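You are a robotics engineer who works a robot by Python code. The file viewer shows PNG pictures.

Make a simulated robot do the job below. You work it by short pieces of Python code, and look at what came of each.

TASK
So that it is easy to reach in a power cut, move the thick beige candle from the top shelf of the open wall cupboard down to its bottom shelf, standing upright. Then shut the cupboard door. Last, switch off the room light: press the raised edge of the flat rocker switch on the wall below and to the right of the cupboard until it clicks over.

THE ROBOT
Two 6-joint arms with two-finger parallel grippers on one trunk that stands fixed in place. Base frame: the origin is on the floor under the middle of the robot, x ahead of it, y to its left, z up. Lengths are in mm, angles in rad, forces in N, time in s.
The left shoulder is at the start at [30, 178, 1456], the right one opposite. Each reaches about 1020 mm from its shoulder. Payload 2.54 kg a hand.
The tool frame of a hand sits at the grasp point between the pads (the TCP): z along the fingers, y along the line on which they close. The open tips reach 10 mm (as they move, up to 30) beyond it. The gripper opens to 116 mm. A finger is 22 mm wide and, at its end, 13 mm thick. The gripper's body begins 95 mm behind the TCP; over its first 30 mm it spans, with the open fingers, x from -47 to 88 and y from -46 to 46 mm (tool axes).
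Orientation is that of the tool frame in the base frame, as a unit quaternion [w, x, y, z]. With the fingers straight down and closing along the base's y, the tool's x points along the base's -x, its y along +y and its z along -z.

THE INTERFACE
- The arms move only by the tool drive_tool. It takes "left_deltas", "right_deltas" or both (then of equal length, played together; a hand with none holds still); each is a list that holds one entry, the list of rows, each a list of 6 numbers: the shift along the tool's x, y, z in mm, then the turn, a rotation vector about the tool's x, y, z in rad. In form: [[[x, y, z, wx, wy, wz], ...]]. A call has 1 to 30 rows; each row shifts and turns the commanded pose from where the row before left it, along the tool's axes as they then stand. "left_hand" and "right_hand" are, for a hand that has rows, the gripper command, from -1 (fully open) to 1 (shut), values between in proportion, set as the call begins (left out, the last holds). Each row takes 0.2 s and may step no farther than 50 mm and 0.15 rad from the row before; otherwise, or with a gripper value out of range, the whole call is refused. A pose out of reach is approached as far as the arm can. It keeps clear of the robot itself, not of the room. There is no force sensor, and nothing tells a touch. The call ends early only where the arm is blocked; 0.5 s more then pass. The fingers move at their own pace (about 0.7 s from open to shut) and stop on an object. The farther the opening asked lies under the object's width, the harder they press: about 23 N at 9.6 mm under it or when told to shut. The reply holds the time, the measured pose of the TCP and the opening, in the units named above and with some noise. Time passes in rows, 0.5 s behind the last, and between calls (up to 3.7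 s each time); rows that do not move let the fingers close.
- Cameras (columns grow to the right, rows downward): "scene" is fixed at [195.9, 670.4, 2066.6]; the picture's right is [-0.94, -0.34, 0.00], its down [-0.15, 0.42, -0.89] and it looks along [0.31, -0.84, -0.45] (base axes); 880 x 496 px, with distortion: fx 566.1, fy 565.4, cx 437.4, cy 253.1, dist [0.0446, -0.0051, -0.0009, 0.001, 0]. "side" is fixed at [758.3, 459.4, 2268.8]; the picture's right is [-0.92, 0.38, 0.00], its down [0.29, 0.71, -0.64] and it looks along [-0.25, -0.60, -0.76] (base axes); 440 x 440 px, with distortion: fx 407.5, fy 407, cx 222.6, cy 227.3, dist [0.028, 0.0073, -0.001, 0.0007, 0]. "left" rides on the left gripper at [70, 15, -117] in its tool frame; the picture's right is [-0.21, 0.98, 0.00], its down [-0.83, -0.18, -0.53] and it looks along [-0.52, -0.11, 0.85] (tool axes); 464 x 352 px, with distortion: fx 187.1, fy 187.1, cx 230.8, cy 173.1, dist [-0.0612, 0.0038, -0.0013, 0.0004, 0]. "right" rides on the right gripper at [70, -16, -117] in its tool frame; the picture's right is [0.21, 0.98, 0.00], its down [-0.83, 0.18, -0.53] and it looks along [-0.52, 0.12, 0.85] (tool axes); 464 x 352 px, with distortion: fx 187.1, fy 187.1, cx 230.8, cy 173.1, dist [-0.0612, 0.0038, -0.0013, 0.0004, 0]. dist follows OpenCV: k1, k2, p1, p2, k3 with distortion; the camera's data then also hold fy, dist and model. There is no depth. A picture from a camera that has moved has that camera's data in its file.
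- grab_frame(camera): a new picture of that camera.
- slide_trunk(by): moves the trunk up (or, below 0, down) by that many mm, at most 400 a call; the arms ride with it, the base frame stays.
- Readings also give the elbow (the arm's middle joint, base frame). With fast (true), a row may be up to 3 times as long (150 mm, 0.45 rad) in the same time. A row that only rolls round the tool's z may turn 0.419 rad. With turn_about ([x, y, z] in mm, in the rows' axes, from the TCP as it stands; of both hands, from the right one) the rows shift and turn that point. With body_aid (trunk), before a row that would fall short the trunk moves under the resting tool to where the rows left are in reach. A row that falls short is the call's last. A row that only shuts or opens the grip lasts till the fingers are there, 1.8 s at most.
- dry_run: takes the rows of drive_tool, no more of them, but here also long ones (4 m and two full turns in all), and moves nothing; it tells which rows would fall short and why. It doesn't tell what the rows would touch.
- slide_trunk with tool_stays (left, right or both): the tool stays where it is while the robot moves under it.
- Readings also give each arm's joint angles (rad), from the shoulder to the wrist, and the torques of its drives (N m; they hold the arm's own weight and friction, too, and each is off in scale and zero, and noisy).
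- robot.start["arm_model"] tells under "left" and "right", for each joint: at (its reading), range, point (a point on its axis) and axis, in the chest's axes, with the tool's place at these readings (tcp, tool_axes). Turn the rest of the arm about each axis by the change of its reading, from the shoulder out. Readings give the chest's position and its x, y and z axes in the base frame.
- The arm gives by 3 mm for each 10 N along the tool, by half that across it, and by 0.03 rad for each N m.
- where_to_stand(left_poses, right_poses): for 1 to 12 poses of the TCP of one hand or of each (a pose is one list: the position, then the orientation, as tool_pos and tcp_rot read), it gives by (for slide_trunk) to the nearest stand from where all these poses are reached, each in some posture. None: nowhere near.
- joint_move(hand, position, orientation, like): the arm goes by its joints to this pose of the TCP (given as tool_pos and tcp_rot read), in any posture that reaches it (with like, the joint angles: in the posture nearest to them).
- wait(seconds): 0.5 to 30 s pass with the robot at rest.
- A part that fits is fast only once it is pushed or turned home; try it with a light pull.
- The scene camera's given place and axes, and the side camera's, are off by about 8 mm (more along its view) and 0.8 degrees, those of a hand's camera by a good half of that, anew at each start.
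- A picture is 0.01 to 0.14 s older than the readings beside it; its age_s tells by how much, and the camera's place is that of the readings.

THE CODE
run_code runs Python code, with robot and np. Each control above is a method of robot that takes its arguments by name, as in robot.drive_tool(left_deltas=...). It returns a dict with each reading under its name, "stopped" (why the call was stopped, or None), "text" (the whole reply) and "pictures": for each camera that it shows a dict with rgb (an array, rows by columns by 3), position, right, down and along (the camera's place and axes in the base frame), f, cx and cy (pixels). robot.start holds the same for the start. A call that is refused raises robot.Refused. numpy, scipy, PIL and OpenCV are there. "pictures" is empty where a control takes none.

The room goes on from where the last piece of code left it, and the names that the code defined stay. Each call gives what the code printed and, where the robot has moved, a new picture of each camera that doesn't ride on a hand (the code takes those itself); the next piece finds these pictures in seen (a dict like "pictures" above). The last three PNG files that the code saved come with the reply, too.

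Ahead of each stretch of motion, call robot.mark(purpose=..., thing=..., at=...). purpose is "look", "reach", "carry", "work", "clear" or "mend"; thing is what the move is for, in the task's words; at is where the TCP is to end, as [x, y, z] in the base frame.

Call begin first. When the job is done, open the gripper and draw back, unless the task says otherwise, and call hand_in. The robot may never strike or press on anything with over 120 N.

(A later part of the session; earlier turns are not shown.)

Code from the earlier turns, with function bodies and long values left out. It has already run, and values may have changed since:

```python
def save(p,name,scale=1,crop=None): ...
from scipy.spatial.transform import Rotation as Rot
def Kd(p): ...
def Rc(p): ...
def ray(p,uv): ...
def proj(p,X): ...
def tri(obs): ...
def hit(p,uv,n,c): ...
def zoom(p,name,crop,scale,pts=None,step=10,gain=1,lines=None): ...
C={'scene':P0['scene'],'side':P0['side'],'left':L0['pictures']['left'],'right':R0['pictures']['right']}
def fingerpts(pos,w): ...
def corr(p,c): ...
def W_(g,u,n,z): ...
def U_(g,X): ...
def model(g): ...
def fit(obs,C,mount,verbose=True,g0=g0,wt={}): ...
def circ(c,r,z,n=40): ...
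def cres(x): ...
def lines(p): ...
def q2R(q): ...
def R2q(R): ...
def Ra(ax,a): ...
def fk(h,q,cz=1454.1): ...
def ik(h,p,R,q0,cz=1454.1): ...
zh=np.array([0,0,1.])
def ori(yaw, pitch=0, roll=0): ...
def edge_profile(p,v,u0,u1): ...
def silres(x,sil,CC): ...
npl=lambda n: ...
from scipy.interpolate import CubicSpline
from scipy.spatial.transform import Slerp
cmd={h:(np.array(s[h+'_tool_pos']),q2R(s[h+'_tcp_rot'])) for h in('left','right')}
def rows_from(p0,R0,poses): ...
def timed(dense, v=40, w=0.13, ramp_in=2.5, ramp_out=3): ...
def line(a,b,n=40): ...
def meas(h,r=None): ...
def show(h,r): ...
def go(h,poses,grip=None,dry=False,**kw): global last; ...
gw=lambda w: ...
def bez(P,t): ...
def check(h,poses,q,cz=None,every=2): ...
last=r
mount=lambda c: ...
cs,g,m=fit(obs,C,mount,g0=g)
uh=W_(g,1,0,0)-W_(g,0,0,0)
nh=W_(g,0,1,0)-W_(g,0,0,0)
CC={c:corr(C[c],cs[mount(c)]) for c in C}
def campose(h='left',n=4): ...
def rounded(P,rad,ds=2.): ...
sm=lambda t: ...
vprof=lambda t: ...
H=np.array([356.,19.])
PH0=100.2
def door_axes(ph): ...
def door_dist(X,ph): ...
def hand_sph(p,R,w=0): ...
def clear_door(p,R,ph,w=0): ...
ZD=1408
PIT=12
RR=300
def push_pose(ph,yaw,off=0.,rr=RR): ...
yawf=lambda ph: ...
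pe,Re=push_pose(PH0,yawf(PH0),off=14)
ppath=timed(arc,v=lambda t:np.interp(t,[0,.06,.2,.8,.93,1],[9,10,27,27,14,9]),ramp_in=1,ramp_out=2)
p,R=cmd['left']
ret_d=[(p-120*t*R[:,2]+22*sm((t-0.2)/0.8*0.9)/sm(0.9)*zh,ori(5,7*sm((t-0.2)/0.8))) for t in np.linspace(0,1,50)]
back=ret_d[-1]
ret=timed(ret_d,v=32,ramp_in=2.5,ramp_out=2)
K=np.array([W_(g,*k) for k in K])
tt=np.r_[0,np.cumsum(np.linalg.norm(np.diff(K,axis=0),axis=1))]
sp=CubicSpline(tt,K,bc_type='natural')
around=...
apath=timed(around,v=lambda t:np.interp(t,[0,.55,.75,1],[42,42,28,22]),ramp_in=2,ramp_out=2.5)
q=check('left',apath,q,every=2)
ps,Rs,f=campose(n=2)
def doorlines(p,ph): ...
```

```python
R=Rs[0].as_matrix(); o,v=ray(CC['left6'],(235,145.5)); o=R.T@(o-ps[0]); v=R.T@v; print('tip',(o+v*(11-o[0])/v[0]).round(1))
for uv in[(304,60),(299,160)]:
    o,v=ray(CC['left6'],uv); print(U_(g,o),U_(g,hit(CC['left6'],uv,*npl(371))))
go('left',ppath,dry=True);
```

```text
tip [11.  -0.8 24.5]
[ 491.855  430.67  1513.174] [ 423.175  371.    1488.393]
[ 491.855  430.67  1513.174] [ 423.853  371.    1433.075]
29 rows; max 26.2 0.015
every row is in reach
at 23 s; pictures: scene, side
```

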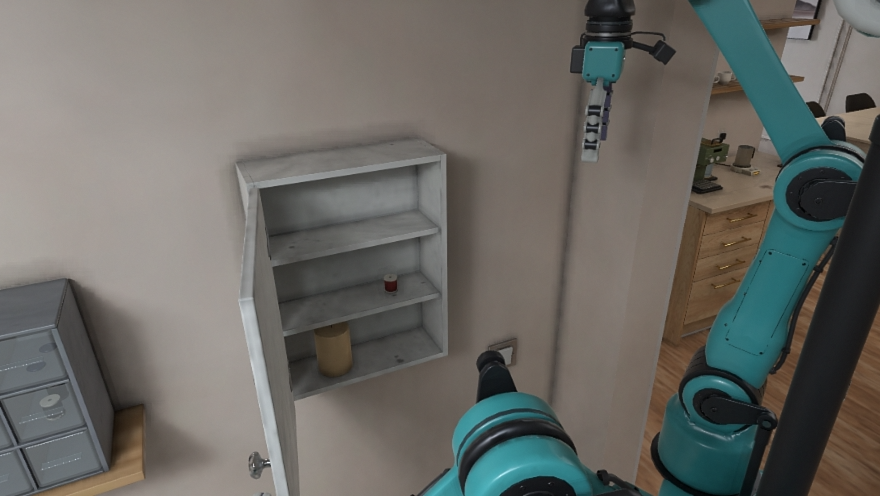

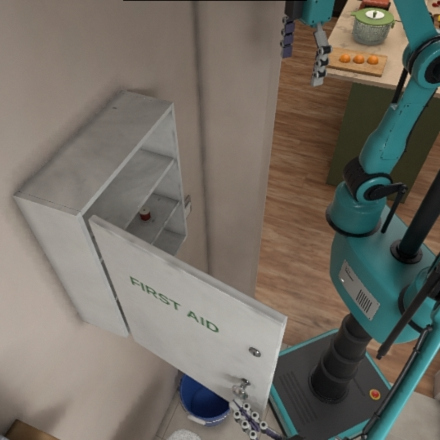

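```python
def push_pose(ph,yaw,off=0.,rr=RR):
    e,mm=door_axes(ph); R=ori(yaw,PIT); c=H+rr*e+off*mm; X=W_(g,c[0],c[1],ZD+1); m3=mm[0]*uh+mm[1]*nh
    sup=10*abs(R[:,1]@m3)+9*abs(R[:,0]@m3)
    return X+sup*m3-26*R[:,2],R
arc=line(cmd['left'],push_pose(PH0,yawf(PH0)),8)[:-1]+[push_pose(ph,yawf(ph),off=-2*(1-ph/PH0)) for ph in np.linspace(PH0,0,150)]
ppath=timed(arc,v=lambda t:np.interp(t,[0,.06,.2,.78,.92,1],[9,10,28,28,14,8]),ramp_in=1,ramp_out=2)
print(len(ppath),U_(g,ppath[-1][0]))
assert len(ppath)<=30
robot.mark(purpose='work',thing='cupboard door',at=[float(a) for a in ppath[-1][0]])
r=go('left',ppath)
ps,Rs,f=campose(n=2); C['left7']=f; CC['left7']=corr(f,cs['left']); print(U_(g,ps[0]))
zoom(f,'a.png',(0,0,464,352),2,step=20,gain=1.1,lines=doorlines(CC['left7'],0))
```

```text
29 [  61.288   45.786 1414.406]
stopped None t 29.4 | UNZ [  58.4   48.7 1412.4] err [-4.1 -0.  -2. ] [-0.001 -0.003 -0.002] w 0.0 
 q [-0.482, 0.565, 0.0, 2.66, 1.166, 0.55, 1.918] tq [-1.64, -20.09, 0.25, -10.36, 1.64, -1.49, -0.29] chest [1.2, 1.8, 1453.1]
[  60.459   48.95  1413.797]
at 29 s; pictures: scene, side, a.png
```

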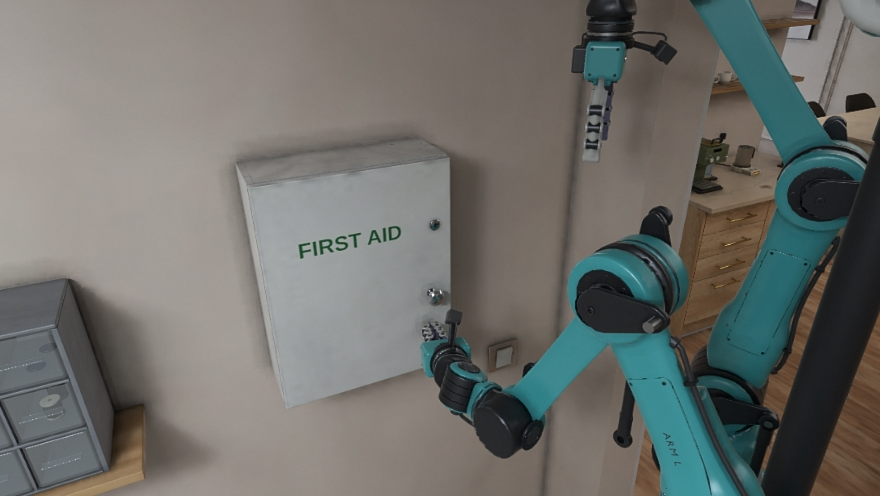

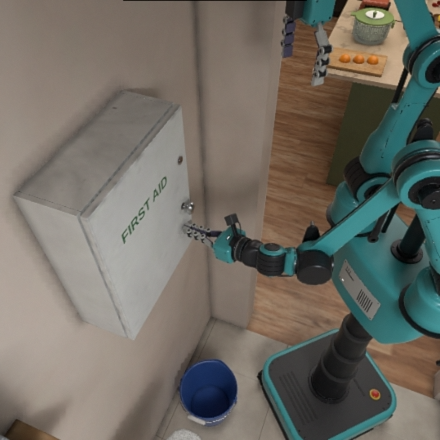

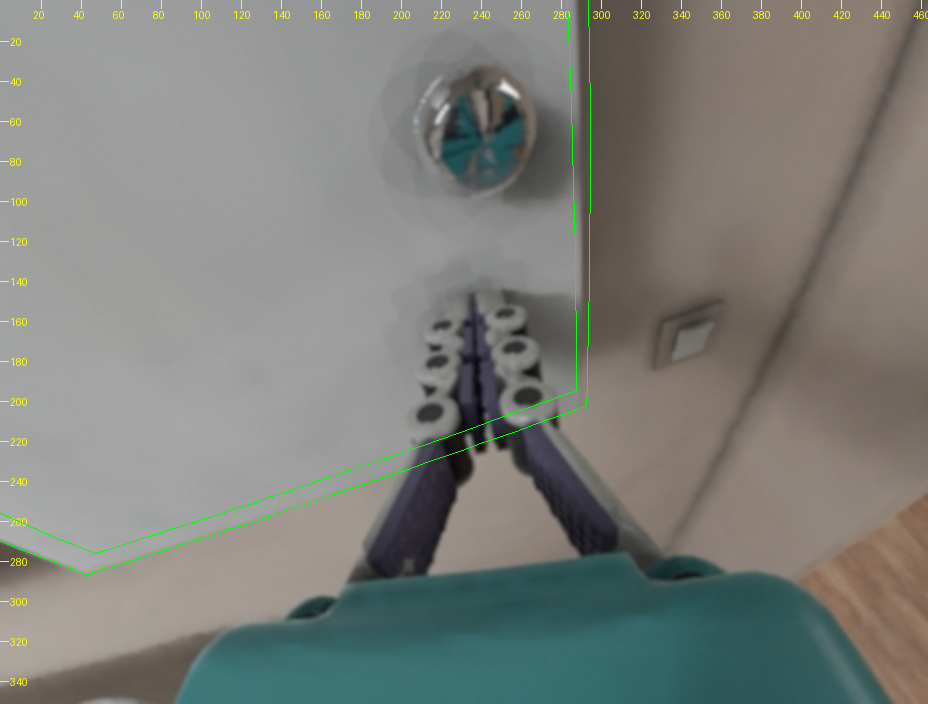

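```python
def avg(c,n=5):
    fs=[robot.grab_frame(camera=c)['pictures'][c] for i in range(n)]
    f=dict(fs[-1]); f['rgb']=np.mean([a['rgb'] for a in fs],0).astype(np.uint8); return f
fs=avg('side'); fsc=avg('scene')
zoom(fs,'a.png',(60,85,200,235),7,step=10,gain=1.2)
zoom(fsc,'b.png',(478,328,528,382),16,step=5,gain=1.3)
zoom(C['left7'],'c.png',(315,140,370,195),16,step=5,gain=1.3)
```

```text
at 29 s; pictures: a.png, b.png, c.png
```

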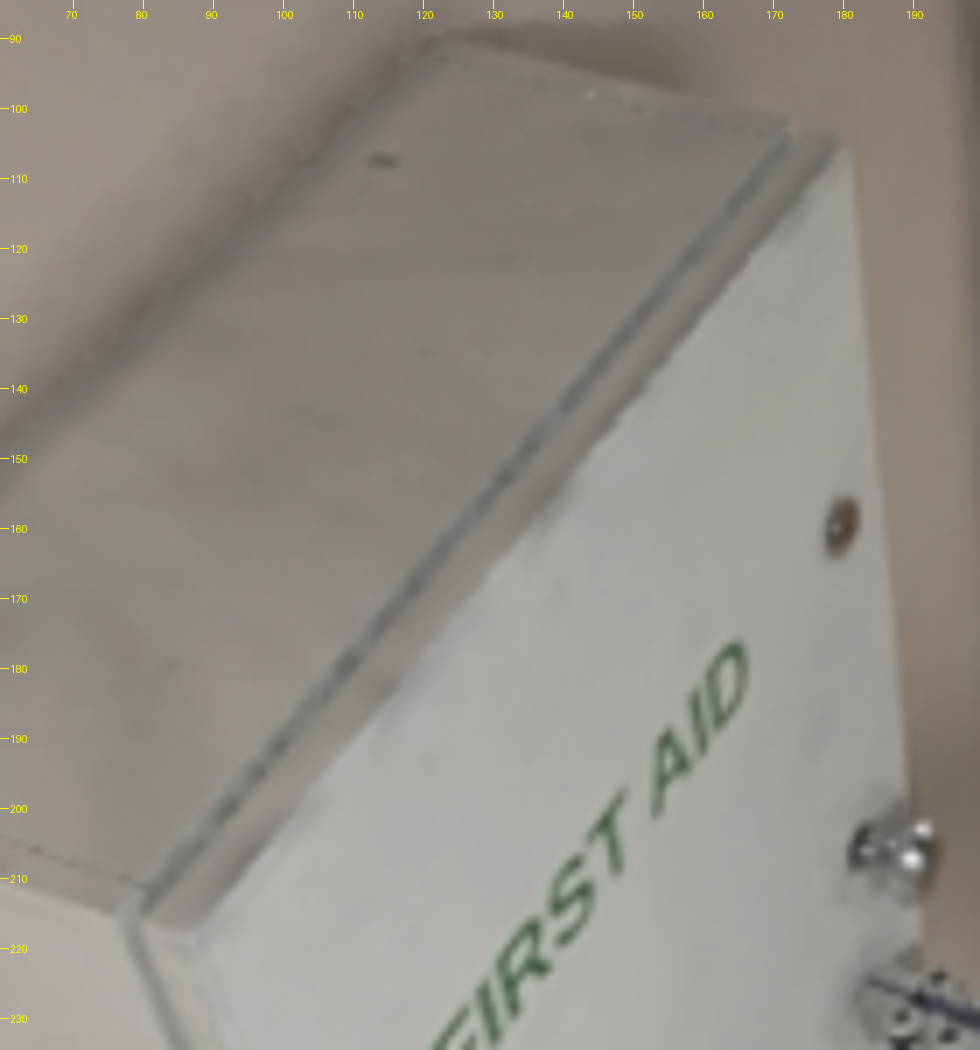

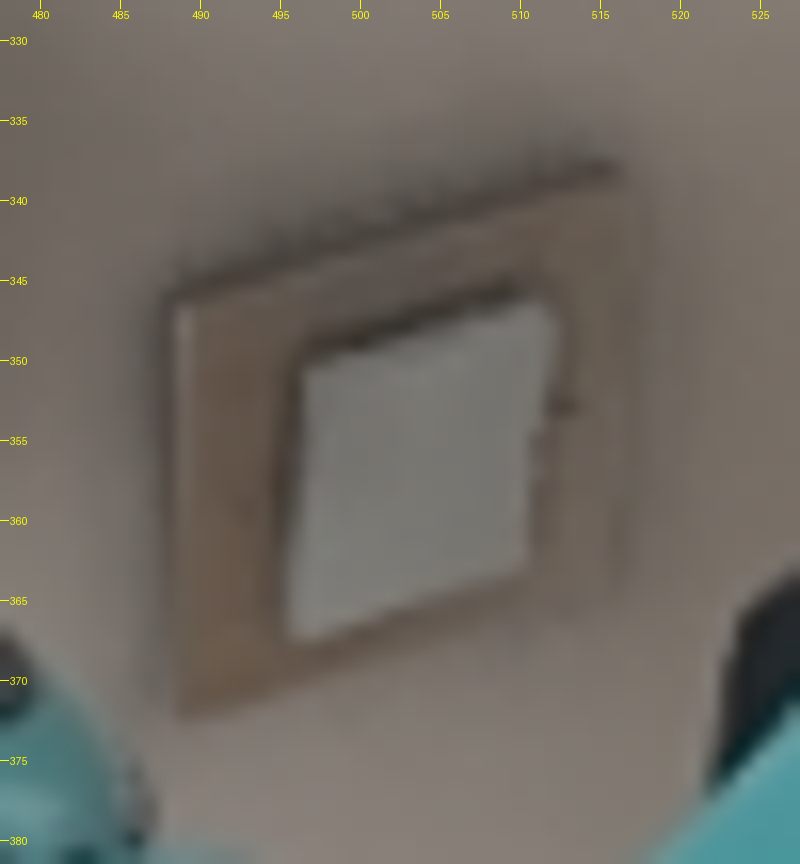

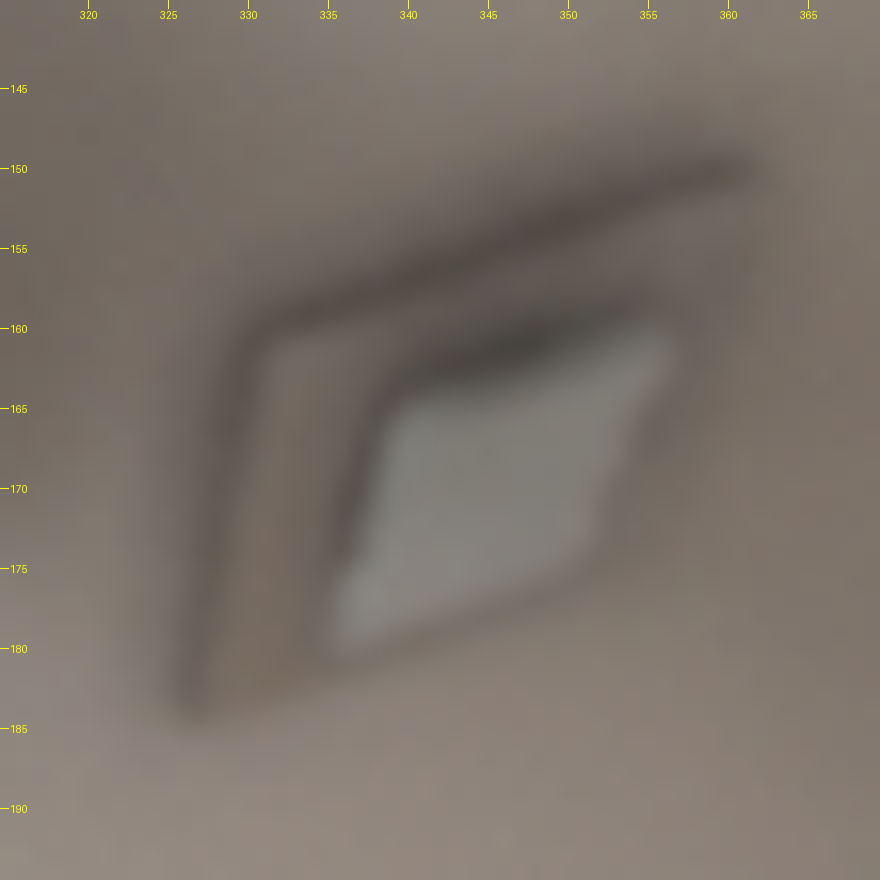

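```python
fr=avg('right'); C['right1']=fr; CC['right1']=corr(fr,cs['right'])
zoom(fr,'a.png',(128,95,168,132),18,step=5,gain=1.2)
zoom(C['left'],'b.png',(100,122,140,152),18,step=5,gain=1.2)
zoom(C['side'],'c.png',(175,188,200,225),18,step=5,gain=1.2)
sw={'TL':dict(scene=(496.5,350.3),left7=(339,164.5)),'TR':dict(scene=(512.5,346),left7=(357.3,159.3)),'BR':dict(scene=(510.5,363),left7=(351,175)),'BL':dict(scene=(495.5,367.7),left7=(334.7,181)),
'pTL':dict(scene=(488.5,346),left7=(331,161)),'pBL':dict(scene=(488.5,372.5),left7=(327,185)),'pTR':dict(scene=(517,338.5),left7=(362,150.7))}
for k,o in sw.items():
    X,e=tri([(CC[c],uv) for c,uv in o.items()]); print(k,U_(g,X).round(1),np.array(e).ravel(),[U_(g,hit(CC[c],uv,*npl(-112))).round(1) for c,uv in o.items()])
```

```text
TL [-205.5 -126.8 1160.2] [-0.2  0.3  0.2 -0.3] [array([-196.9, -112. , 1173.7]), array([-190.3, -112. , 1178. ])]
TR [-249.7 -118.9 1164.9] [-0.2  0.4  0.2 -0.4] [array([-245.6, -112. , 1171.9]), array([-241.2, -112. , 1172.6])]
BR [-246.5 -119.6 1109.8] [-0.2  0.3  0.2 -0.3] [array([-242.1, -112. , 1117.5]), array([-237.1, -112. , 1120.3])]
BL [-200.  -121.  1108.4] [-0.5  0.5  0.6 -0.4] [array([-195.9, -112. , 1117.6]), array([-189.5, -112. , 1120.7])]
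pTL [-182.7 -130.5 1178.8] [-0.2  0.3  0.3 -0.3] [array([-172.4, -112. , 1195.1]), array([-165.5, -112. , 1199.7])]
pBL [-182.  -125.8 1095.8] [-0.4  0.3  0.4 -0.3] [array([-174.9, -112. , 1109.1]), array([-168.2, -112. , 1115.9])]
pTR [-271.7 -132.2 1173.7] [-0.1  0.4  0.2 -0.4] [array([-258.3, -112. , 1191.8]), array([-247.2, -112. , 1196.6])]
at 29 s; pictures: a.png, b.png, c.png
```

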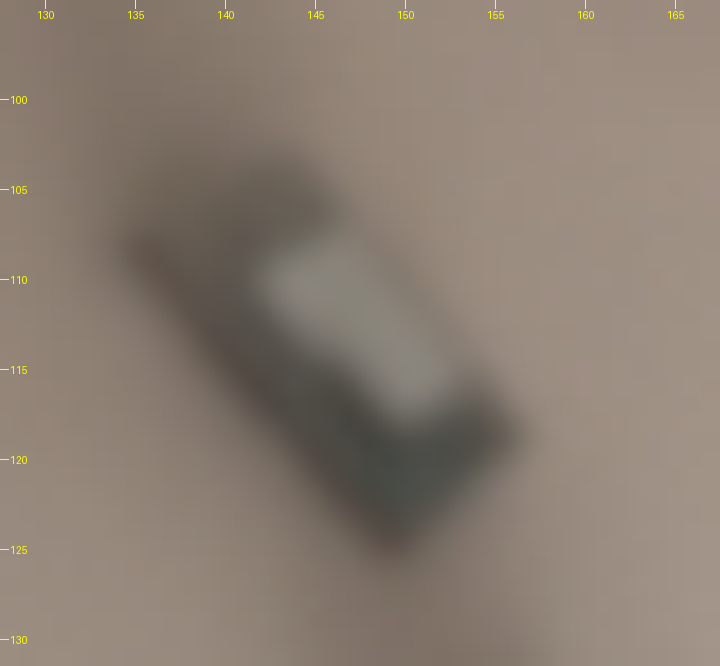

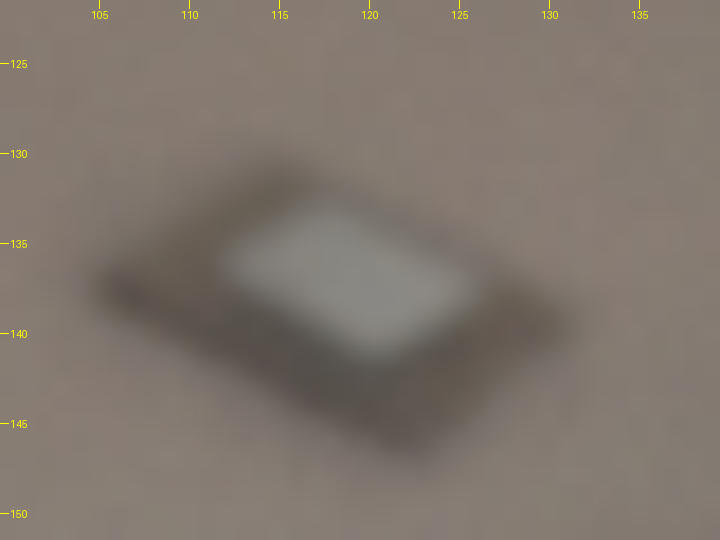

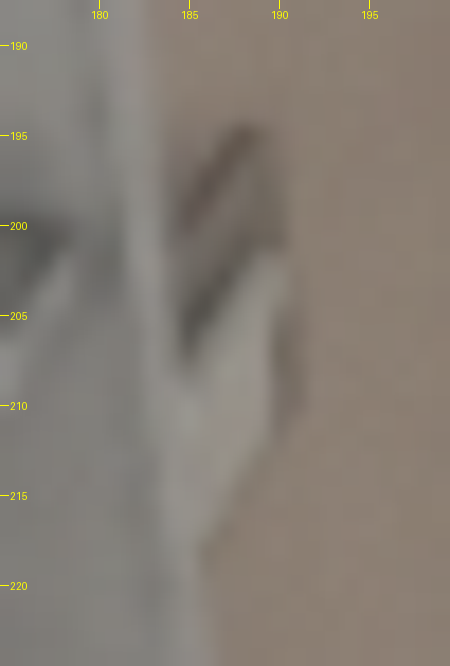

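```python
Rsw=ori(-20,22)
corner=np.array([9.,-10.,27.])   # foremost corner of the shut tips, tool axes
print([round(float((Rsw@np.array([a,b,27]))@nh),1) for a in(9,-9) for b in(10,-10)])
tgt=W_(g,-219,-113,1156)
ptouch=tgt-Rsw@corner
psw=ptouch+50*nh
p0,R0_=cmd['left']
B=[p0,p0+95*nh-10*uh,psw+95*nh+40*uh+40*zh,psw]
sl=Slerp([0,1],Rot.from_matrix([R0_,Rsw]))
dense=[(bez(B,t),sl(sm(t)).as_matrix()) for t in np.linspace(0,1,100)]
spath=timed(dense,v=38,ramp_in=3,ramp_out=3.5)
q=check('left',spath+[(ptouch-10*nh,Rsw)],last['left_joint angles'],every=1)
go('left',spath+[(ptouch+20*nh,Rsw),(ptouch-12*nh,Rsw)],dry=True);
```

```text
[-23.3, -30.1, -16.9, -23.8]
0 [  60.   52. 1414.] wr [ 110.  286. 1465.] el [  34.  526. 1754.] [-0.48  0.56  0.    2.66  1.16  0.55  1.92] 0.0
1 [  53.   68. 1409.] wr [ 104.  302. 1461.] el [  32.  529. 1757.] [-0.48  0.55  0.    2.7   1.16  0.56  1.93] 0.0
2 [  33.   83. 1392.] wr [  86.  316. 1447.] el [  28.  522. 1753.] [-0.51  0.56  0.    2.78  1.12  0.54  1.96] 0.0
3 [   6.   89. 1368.] wr [  62.  319. 1428.] el [  22.  503. 1742.] [-0.57  0.62  0.    2.87  1.05  0.51  2.03] 0.0
4 [ -22.   88. 1343.] wr [  38.  317. 1408.] el [  12.  482. 1727.] [-0.63  0.69  0.    2.93  0.97  0.48  2.11] 0.0
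5 [ -48.   83. 1319.] wr [  14.  310. 1387.] el [  -0.  460. 1710.] [-0.69  0.77  0.    2.98  0.88  0.45  2.21] 0.0
6 [ -75.   75. 1294.] wr [ -10.  300. 1367.] el [ -14.  441. 1691.] [-0.75  0.84  0.    3.01  0.78  0.43  2.31] 0.0
7 [-101.   65. 1270.] wr [ -33.  288. 1347.] el [ -29.  425. 1671.] [-0.81  0.91  0.    3.03  0.68  0.42  2.41] 0.0
8 [-126.   53. 1246.] wr [ -56.  273. 1327.] el [ -45.  411. 1651.] [-0.86  0.98  0.    3.02  0.58  0.41  2.52] 0.0
9 [-151.   39. 1223.] wr [ -78.  257. 1307.] el [ -60.  400. 1631.] [-0.91  1.05  0.    3.01  0.49  0.4   2.61] 0.0
10 [-174.   21. 1201.] wr [ -99.  238. 1288.] el [ -74.  391. 1610.] [-0.95  1.12  0.    2.97  0.42  0.4   2.69] 0.0
11 [-196.    2. 1180.] wr [-119.  216. 1270.] el [ -86.  383. 1589.] [-0.98  1.18  0.    2.92  0.36  0.4   2.76] 0.0
12 [-210.  -16. 1167.] wr [-132.  198. 1258.] el [ -93.  379. 1573.] [-1.    1.23  0.    2.88  0.32  0.4   2.79] 0.0
13 [-217.  -28. 1160.] wr [-139.  185. 1252.] el [ -96.  376. 1564.] [-1.    1.26  0.    2.84  0.31  0.4   2.81] 0.0
14 [-219.  -33. 1158.] wr [-141.  181. 1250.] el [ -97.  375. 1560.] [-1.01  1.27  0.    2.83  0.3   0.4   2.81] 0.0
15 [-219.  -93. 1158.] wr [-141.  121. 1250.] el [ -91.  368. 1538.] [-0.98  1.33  0.    2.66  0.35  0.41  2.76] 0.0
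17 rows; max 36.8 0.024
left hand would fall short: row 5, 6, 7, 8, 9 (row 5: joint 3 at its end (1 is at the shoulder); short by 12.0 mm and 0.0 rad; another posture of the arm reaches the last pose; with body_aid the robot looks for a place from which the rows are in reach)
at 29 s; pictures: scene, side
```

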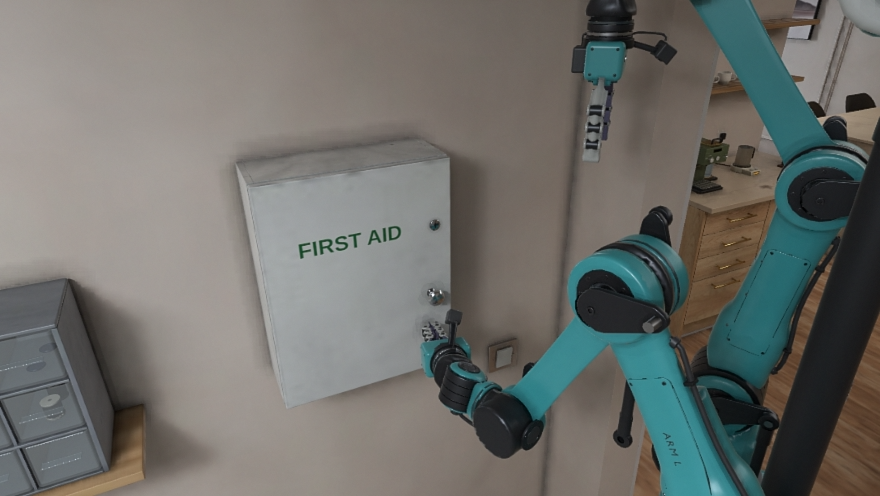

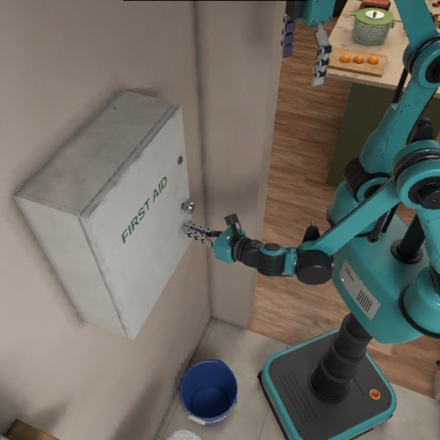

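```python
K=[U_(g,p0),(40,70,1410),(-10,62,1385),(-90,26,1305),(-170,-10,1212),U_(g,psw)]
K=np.array([W_(g,*k) for k in K]); tt=np.r_[0,np.cumsum(np.linalg.norm(np.diff(K,axis=0),axis=1))]; sp=CubicSpline(tt,K,bc_type='natural')
dense=[(sp(a),ori(-12-8*sm(a/tt[-1]*1.3),12+10*sm(a/tt[-1]*1.8))) for a in np.linspace(0,tt[-1],120)]
spath=timed(dense,v=lambda t:np.interp(t,[0,.1,.25,1],[18,24,38,38]),ramp_in=2,ramp_out=3.5)
q=check('left',spath+[(ptouch-10*nh,Rsw)],last['left_joint angles'],every=1)
def box_dist(X,lo_,hi_):
    x=U_(g,X); return np.linalg.norm(np.maximum(np.maximum(np.array(lo_)-x,x-np.array(hi_)),0))
print([round(min(box_dist(c,(0,-126,1299),(356,19,1758))-r_ for c,r_ in hand_sph(p,R))) for p,R in spath])
go('left',spath+[(ptouch+20*nh,Rsw),(ptouch-12*nh,Rsw)],dry=True);
```

```text
0 [  59.   49. 1414.] wr [ 109.  284. 1465.] el [  34.  524. 1754.] [-0.48  0.56  0.    2.66  1.16  0.55  1.93] 0.0
1 [  51.   60. 1413.] wr [ 101.  294. 1464.] el [  31.  529. 1757.] [-0.49  0.55  0.    2.68  1.15  0.54  1.94] 0.0
2 [  36.   72. 1409.] wr [  87.  305. 1463.] el [  25.  532. 1760.] [-0.52  0.53  0.    2.71  1.12  0.53  1.97] 0.0
3 [  14.   71. 1399.] wr [  67.  303. 1458.] el [  17.  527. 1758.] [-0.56  0.54  0.    2.74  1.05  0.5   2.04] 0.0
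4 [  -9.   62. 1385.] wr [  46.  292. 1450.] el [   9.  515. 1751.] [-0.62  0.57  0.    2.75  0.96  0.48  2.13] 0.0
5 [ -35.   51. 1366.] wr [  24.  277. 1439.] el [  -0.  499. 1741.] [-0.68  0.62  0.    2.76  0.85  0.47  2.24] 0.0
6 [ -59.   40. 1342.] wr [   4.  262. 1424.] el [  -9.  481. 1728.] [-0.72  0.69  0.    2.77  0.75  0.48  2.33] 0.0
7 [ -81.   30. 1316.] wr [ -13.  248. 1405.] el [ -17.  462. 1712.] [-0.76  0.76  0.    2.79  0.68  0.49  2.4 ] 0.0
8 [-102.   21. 1290.] wr [ -30.  236. 1382.] el [ -27.  441. 1691.] [-0.8   0.84  0.    2.81  0.64  0.49  2.44] 0.0
9 [-124.   11. 1265.] wr [ -49.  225. 1356.] el [ -38.  423. 1668.] [-0.84  0.92  0.    2.84  0.61  0.47  2.48] 0.0
10 [-146.    1. 1239.] wr [ -69.  214. 1331.] el [ -50.  407. 1644.] [-0.88  1.01  0.    2.85  0.56  0.46  2.54] 0.0
11 [-168.   -9. 1214.] wr [ -91.  204. 1306.] el [ -65.  394. 1619.] [-0.92  1.09  0.    2.86  0.48  0.44  2.62] 0.0
12 [-190.  -19. 1190.] wr [-112.  194. 1282.] el [ -79.  384. 1594.] [-0.96  1.16  0.    2.85  0.41  0.42  2.7 ] 0.0
13 [-206.  -27. 1172.] wr [-128.  187. 1264.] el [ -89.  379. 1576.] [-0.99  1.22  0.    2.84  0.35  0.41  2.76] 0.0
14 [-215.  -31. 1161.] wr [-138.  182. 1253.] el [ -95.  376. 1564.] [-1.    1.26  0.    2.83  0.31  0.4   2.8 ] 0.0
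15 [-219.  -33. 1158.] wr [-141.  181. 1250.] el [ -97.  375. 1560.] [-1.01  1.27  0.    2.83  0.3   0.4   2.81] 0.0
16 [-219.  -93. 1158.] wr [-141.  121. 1250.] el [ -91.  368. 1538.] [-0.98  1.33  0.    2.66  0.35  0.41  2.76] 0.0
[-1, 10, 22, 21, 14, 25, 38, 57, 71, 75, 84, 100, 121, 140, 152, 156]
18 rows; max 35.1 0.045
every row is in reach
at 29 s; pictures: scene, side
```

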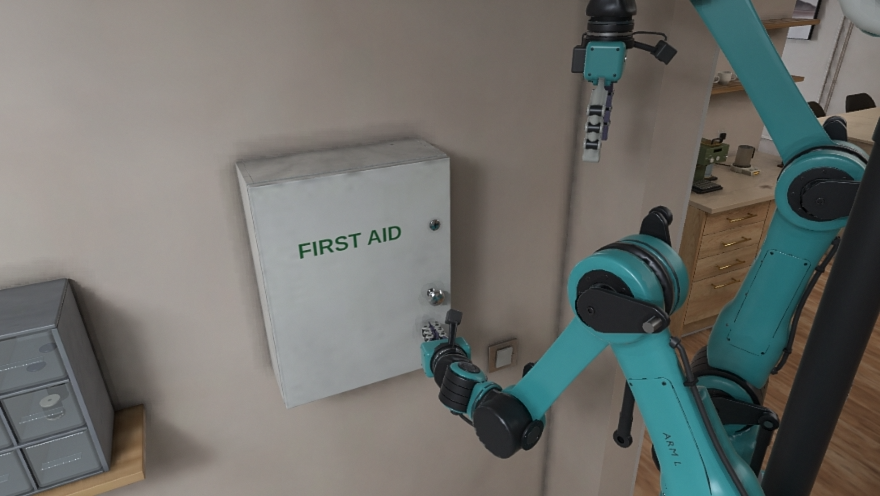

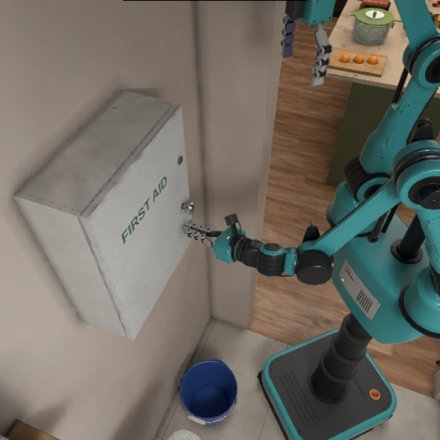

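```python
K=[U_(g,p0),(42,73,1411),(-10,68,1387),(-90,30,1305),(-170,-8,1212),U_(g,psw)]
K=np.array([W_(g,*k) for k in K]); tt=np.r_[0,np.cumsum(np.linalg.norm(np.diff(K,axis=0),axis=1))]; sp=CubicSpline(tt,K,bc_type='natural')
dense=[(sp(a),ori(-12-8*sm(a/tt[-1]*1.3),12+10*sm(a/tt[-1]*1.8))) for a in np.linspace(0,tt[-1],120)]
spath=timed(dense,v=lambda t:np.interp(t,[0,.1,.25,1],[18,24,38,38]),ramp_in=2,ramp_out=3.5)
d=go('left',spath,dry=True)
assert 'every row' in d['text']
robot.mark(purpose='reach',thing='rocker switch',at=[float(a) for a in ptouch])
r=go('left',spath)
ps,Rs,f=campose(n=4); C['left8']=f; CC['left8']=corr(f,cs['left']); print(U_(g,ps[0]))
zoom(f,'a.png',(0,0,464,352),2,step=20,gain=1.1)
zoom(f,'b.png',(160,70,300,200),7,step=10,gain=1.2)
```

```text
16 rows; max 35.6 0.045
every row is in reach
stopped None t 33.9 | UNZ [-217.9  -34.1 1156.4] err [ 1.4 -0.3 -1.4] [ 0.003 -0.003  0.005] w 0.0 
 q [-1.009, 1.267, 0.0, 2.836, 0.284, 0.4, 2.829] tq [0.44, -30.24, 0.3, -5.73, 0.48, -1.46, -0.38] chest [2.1, -2.4, 1454.9]
[-218.166  -33.909 1156.85 ]
at 34 s; pictures: scene, side, a.png, b.png
```

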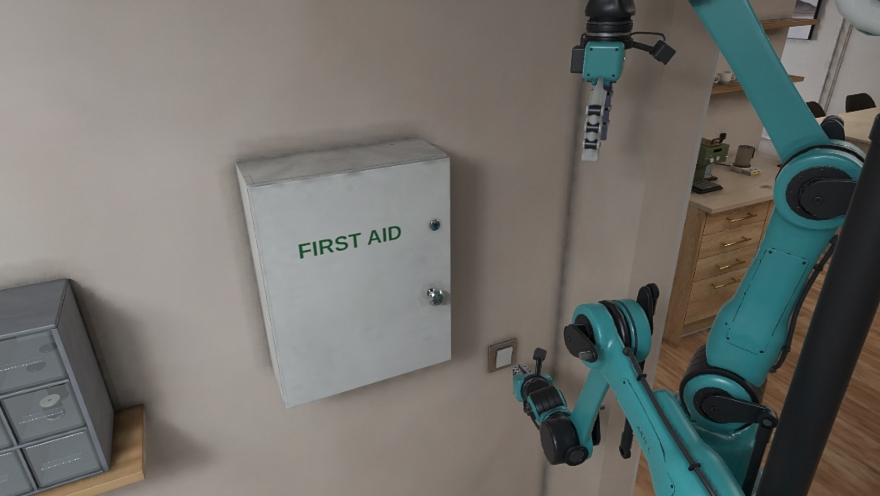

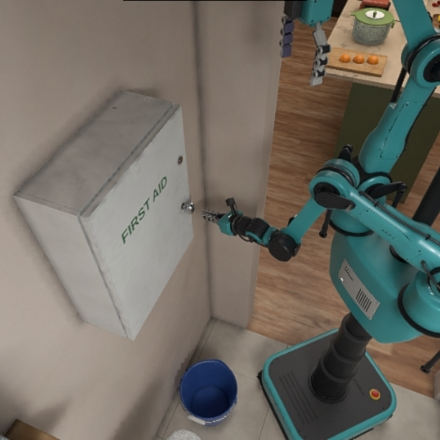

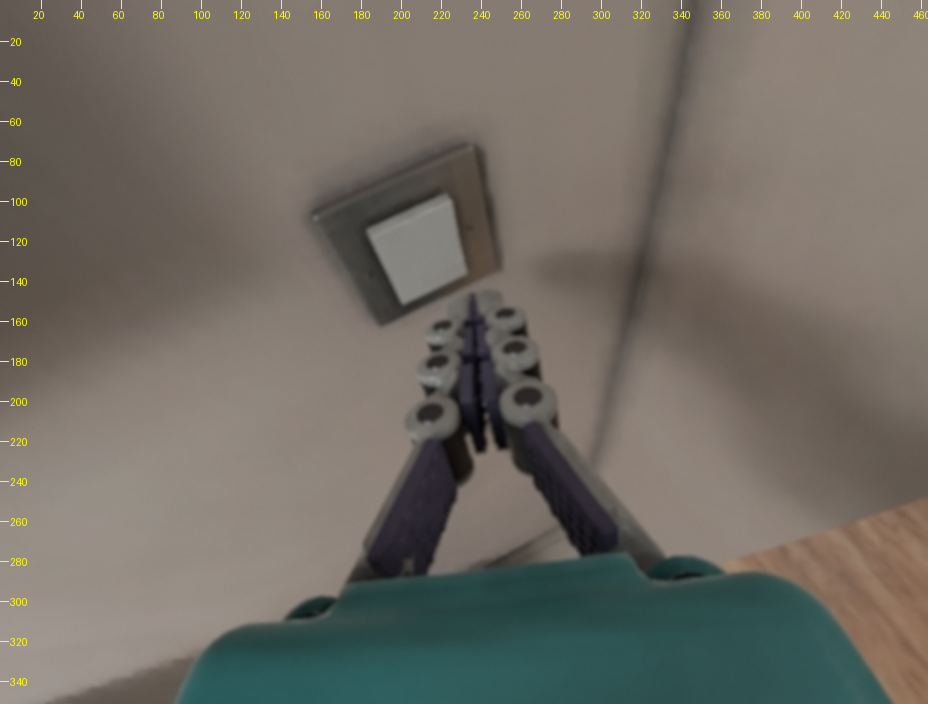

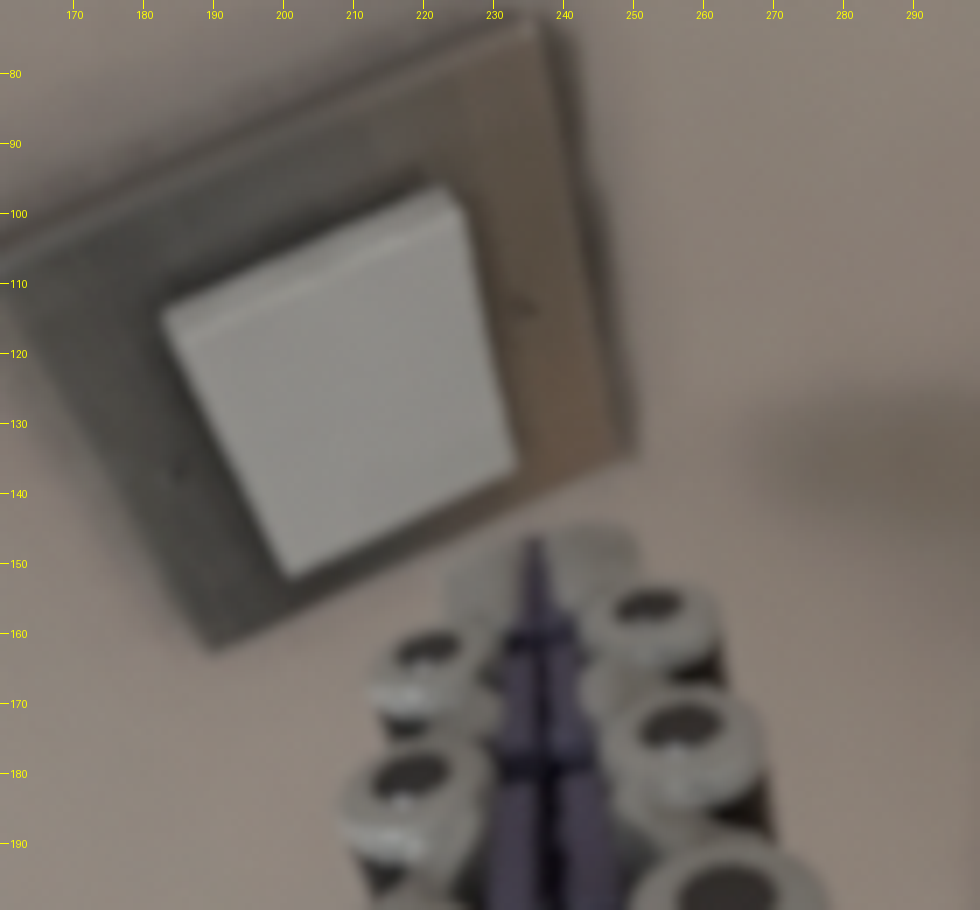

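```python
for k,uv in dict(TL=(185.3,119),TR=(225.3,100.3),BR=(233.3,136),BL=(201,152.3),pTL=(157,108.5),pBL=(190,163),pTR=(236,73)).items(): sw[k]['left8']=uv
sw['TR']['side']=(190,202);sw['BR']['side']=(189.5,211.5)
SW={}
for k,o in sw.items():
    X,e=tri([(CC[c],uv) for c,uv in o.items()]); SW[k]=U_(g,X); print(k,U_(g,X).round(1),np.array(e).ravel(),U_(g,hit(CC['left8'],o['left8'],*npl(-112 if k[0]=='T' else -117 if k[0]=='B' else -119))).round(1))
zoom(avg('side'),'a.png',(60,85,200,235),5,step=10,gain=1.2)
```

```text
TL [-200.5 -120.7 1164.6] [-0.6  0.7  0.4  0.6  0.1 -3.2] [-199.  -112.  1166.8]
TR [-241.8 -109.5 1171. ] [-0.7  1.1  0.8  1.  -0.6 -2.  -0.4 -0.9] [-242.5 -112.  1167.1]
BR [-241.4 -114.1 1115.6] [-0.7  0.2  0.5  0.2  0.2  0.9 -0.1 -0.6] [-242.2 -117.  1114.4]
BL [-198.2 -119.  1111. ] [-0.7  0.3  0.6 -0.4  0.2  0.2] [-198.  -117.  1113.4]
pTL [-179.9 -126.7 1181.8] [-0.4  0.4  0.4  0.   0.1 -1.2] [-180.  -119.  1184.7]
pBL [-179.6 -122.7 1099.4] [-0.6  0.1  0.5 -0.1  0.2 -0. ] [-179.8 -119.  1103.3]
pTR [-264.7 -125.1 1181.2] [-0.8  0.1  0.6 -0.2  1.   0.1] [-261.5 -119.  1184.8]
at 34 s; pictures: a.png
```

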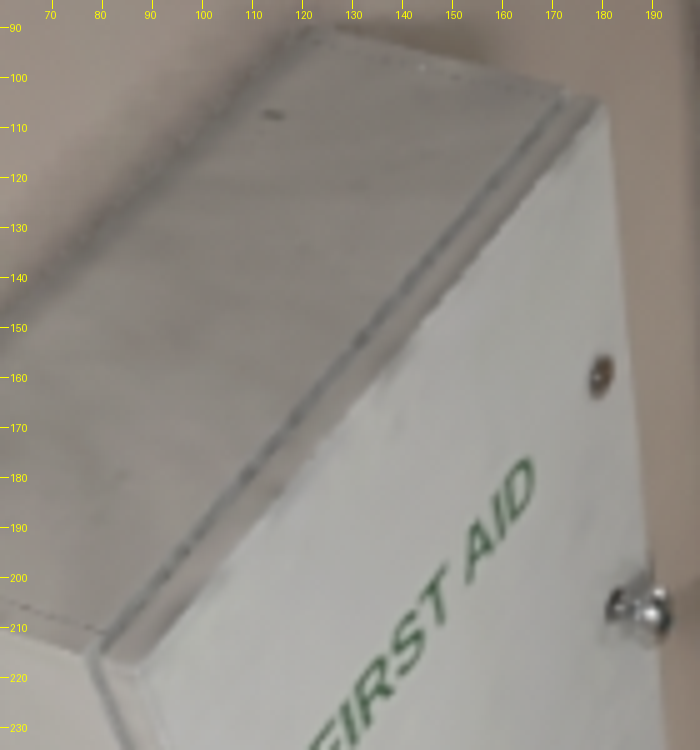

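```python
p,R=cmd['left']
cur=(ps[0]+meas('left')[0])/2
cmd['left']=(cur,R)
pend=W_(g,-219,-119,1157)-R@corner
print(U_(g,cur+R@corner),U_(g,pend+R@corner))
kp=timed(line(cmd['left'],(pend,R)),v=lambda t:np.interp(t,[0,.5,.75,1],[15,15,5,4]),ramp_in=1.5,ramp_out=1)
print([round(U_(g,p+R@corner)[1],1) for p,R in kp])
robot.mark(purpose='work',thing='rocker switch',at=[float(a) for a in pend])
r=go('left',kp)
ps,Rs,f=campose(n=4); C['left9']=f; CC['left9']=corr(f,cs['left']); print(U_(g,ps[0]+Rs[0].as_matrix()@corner))
zoom(f,'b.png',(170,90,310,220),7,step=10,gain=1.2)
```

```text
[-218.367  -64.132 1154.855] [-219. -119. 1157.]
[np.float64(-68.9), np.float64(-82.1), np.float64(-95.9), np.float64(-103.9), np.float64(-108.7), np.float64(-113.0), np.float64(-117.1), np.float64(-119.0)]
stopped None t 35.7 | UNZ [-217.   -85.8 1158.7] err [-1.   3.4 -0.1] [ 0.004 -0.001  0.003] w 0.0 
 q [-0.986, 1.316, 0.0, 2.681, 0.335, 0.41, 2.775] tq [0.42, -31.65, -0.18, -10.0, 0.33, -2.58, -0.27] chest [1.9, -1.7, 1454.7]
[-217.127 -116.364 1156.628]
at 36 s; pictures: scene, side, b.png
```

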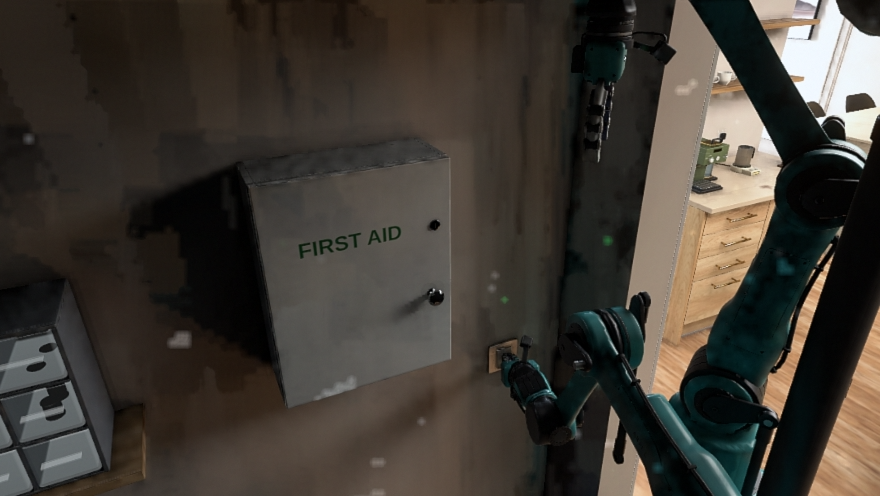

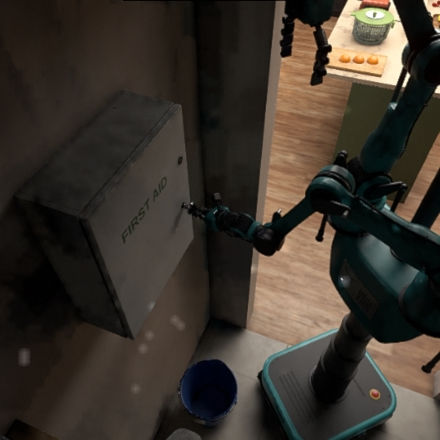

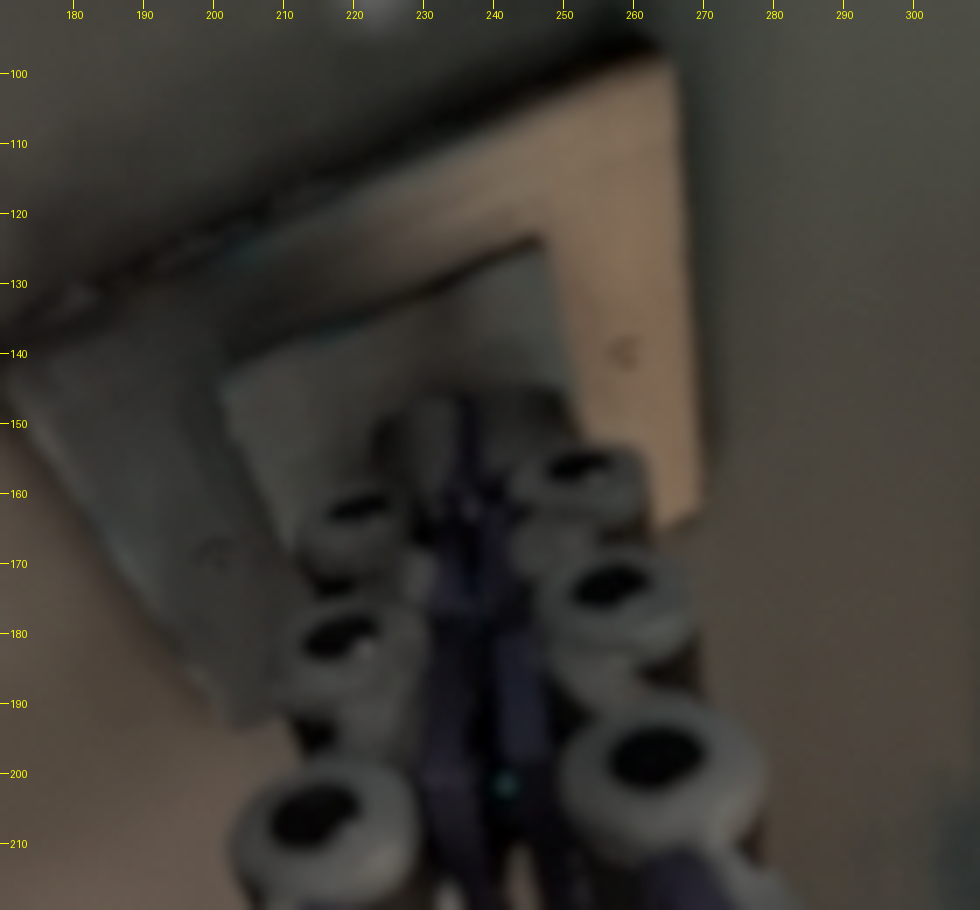

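```python
p,R=cmd['left']
p1=p+42*nh+8*zh; p2=W_(g,-185,25,1270)
c1=timed(line((p,R),(p1,R)),v=22,ramp_in=1.5,ramp_out=1)
c2=timed(line((p1,R),(p2,ori(-22,24))),v=32,ramp_in=1,ramp_out=3)
check('left',c1+c2,last['left_joint angles'],every=1)
print([round(min(box_dist(c,(0,-126,1299),(356,19,1758))-r_ for c,r_ in hand_sph(p_,R_,116))) for p_,R_ in c2])
d=go('left',c1+c2,dry=True)
assert 'every row' in d['text']
robot.mark(purpose='clear',thing='rocker switch',at=[float(a) for a in p2])
r=go('left',c1)
r=go('left',c2,grip=-1)
ps,Rs,f=campose(n=4)
zoom(f,'a.png',(0,0,464,352),2,step=20,gain=1.4)
zoom(avg('side'),'b.png',(60,85,200,235),5,step=10,gain=1.8)
zoom(avg('scene'),'c.png',(225,125,535,420),3,step=20,gain=1.5)
```

```text
0 [-219.  -84. 1160.] wr [-141.  130. 1252.] el [ -92.  369. 1544.] [-0.99  1.32  0.    2.68  0.34  0.41  2.77] 0.0
1 [-219.  -70. 1162.] wr [-141.  144. 1254.] el [ -93.  371. 1552.] [-0.99  1.3   0.    2.72  0.33  0.41  2.78] 0.0
2 [-219.  -55. 1165.] wr [-141.  159. 1257.] el [ -94.  374. 1561.] [-1.    1.27  0.    2.76  0.32  0.41  2.79] 0.0
3 [-219.  -47. 1167.] wr [-141.  167. 1259.] el [ -95.  376. 1564.] [-1.    1.26  0.    2.78  0.32  0.4   2.8 ] 0.0
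4 [-215.  -40. 1177.] wr [-137.  173. 1270.] el [ -93.  379. 1577.] [-1.    1.22  0.    2.79  0.33  0.41  2.78] 0.0
5 [-209.  -25. 1198.] wr [-129.  186. 1292.] el [ -87.  388. 1601.] [-0.99  1.15  0.    2.81  0.36  0.42  2.75] 0.0
6 [-202.  -11. 1218.] wr [-121.  200. 1314.] el [ -82.  399. 1624.] [-0.98  1.08  0.    2.82  0.39  0.44  2.72] 0.0
7 [-195.    3. 1239.] wr [-113.  213. 1336.] el [ -76.  411. 1646.] [-0.97  1.    0.    2.82  0.41  0.45  2.69] 0.0
8 [-189.   15. 1256.] wr [-106.  224. 1355.] el [ -72.  423. 1665.] [-0.96  0.94  0.    2.82  0.44  0.46  2.66] 0.0
9 [-186.   23. 1267.] wr [-102.  230. 1366.] el [ -69.  431. 1676.] [-0.95  0.9   0.    2.82  0.45  0.47  2.65] 0.0
10 [-185.   25. 1270.] wr [-101.  233. 1370.] el [ -68.  434. 1679.] [-0.95  0.89  0.    2.82  0.45  0.47  2.64] 0.0
[145, 133, 117, 103, 96, 93, 92]
11 rows; max 26.0 0.01
every row is in reach
stopped None t 37.0 | UNZ [-218.7  -46.1 1165.5] err [-0.6  0.5 -1.3] [ 0.002 -0.003  0.003] w 0.0 
 q [-1.004, 1.253, 0.0, 2.793, 0.297, 0.401, 2.815] tq [-0.02, -30.63, -0.25, -6.25, 0.4, -1.43, -0.33] chest [1.8, -2.8, 1453.8]
stopped None t 39.0 | UNZ [-185.5   23.7 1268.3] err [ 0.5 -1.3 -1.7] [ 0.001 -0.004  0.009] w 115.4 
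 q [-0.953, 0.885, 0.0, 2.82, 0.436, 0.463, 2.655] tq [-0.93, -26.36, 0.27, -5.71, 0.51, -1.37, -0.31] chest [3.0, -1.7, 1454.7]
at 39 s; pictures: scene, side, a.png, b.png, c.png
```

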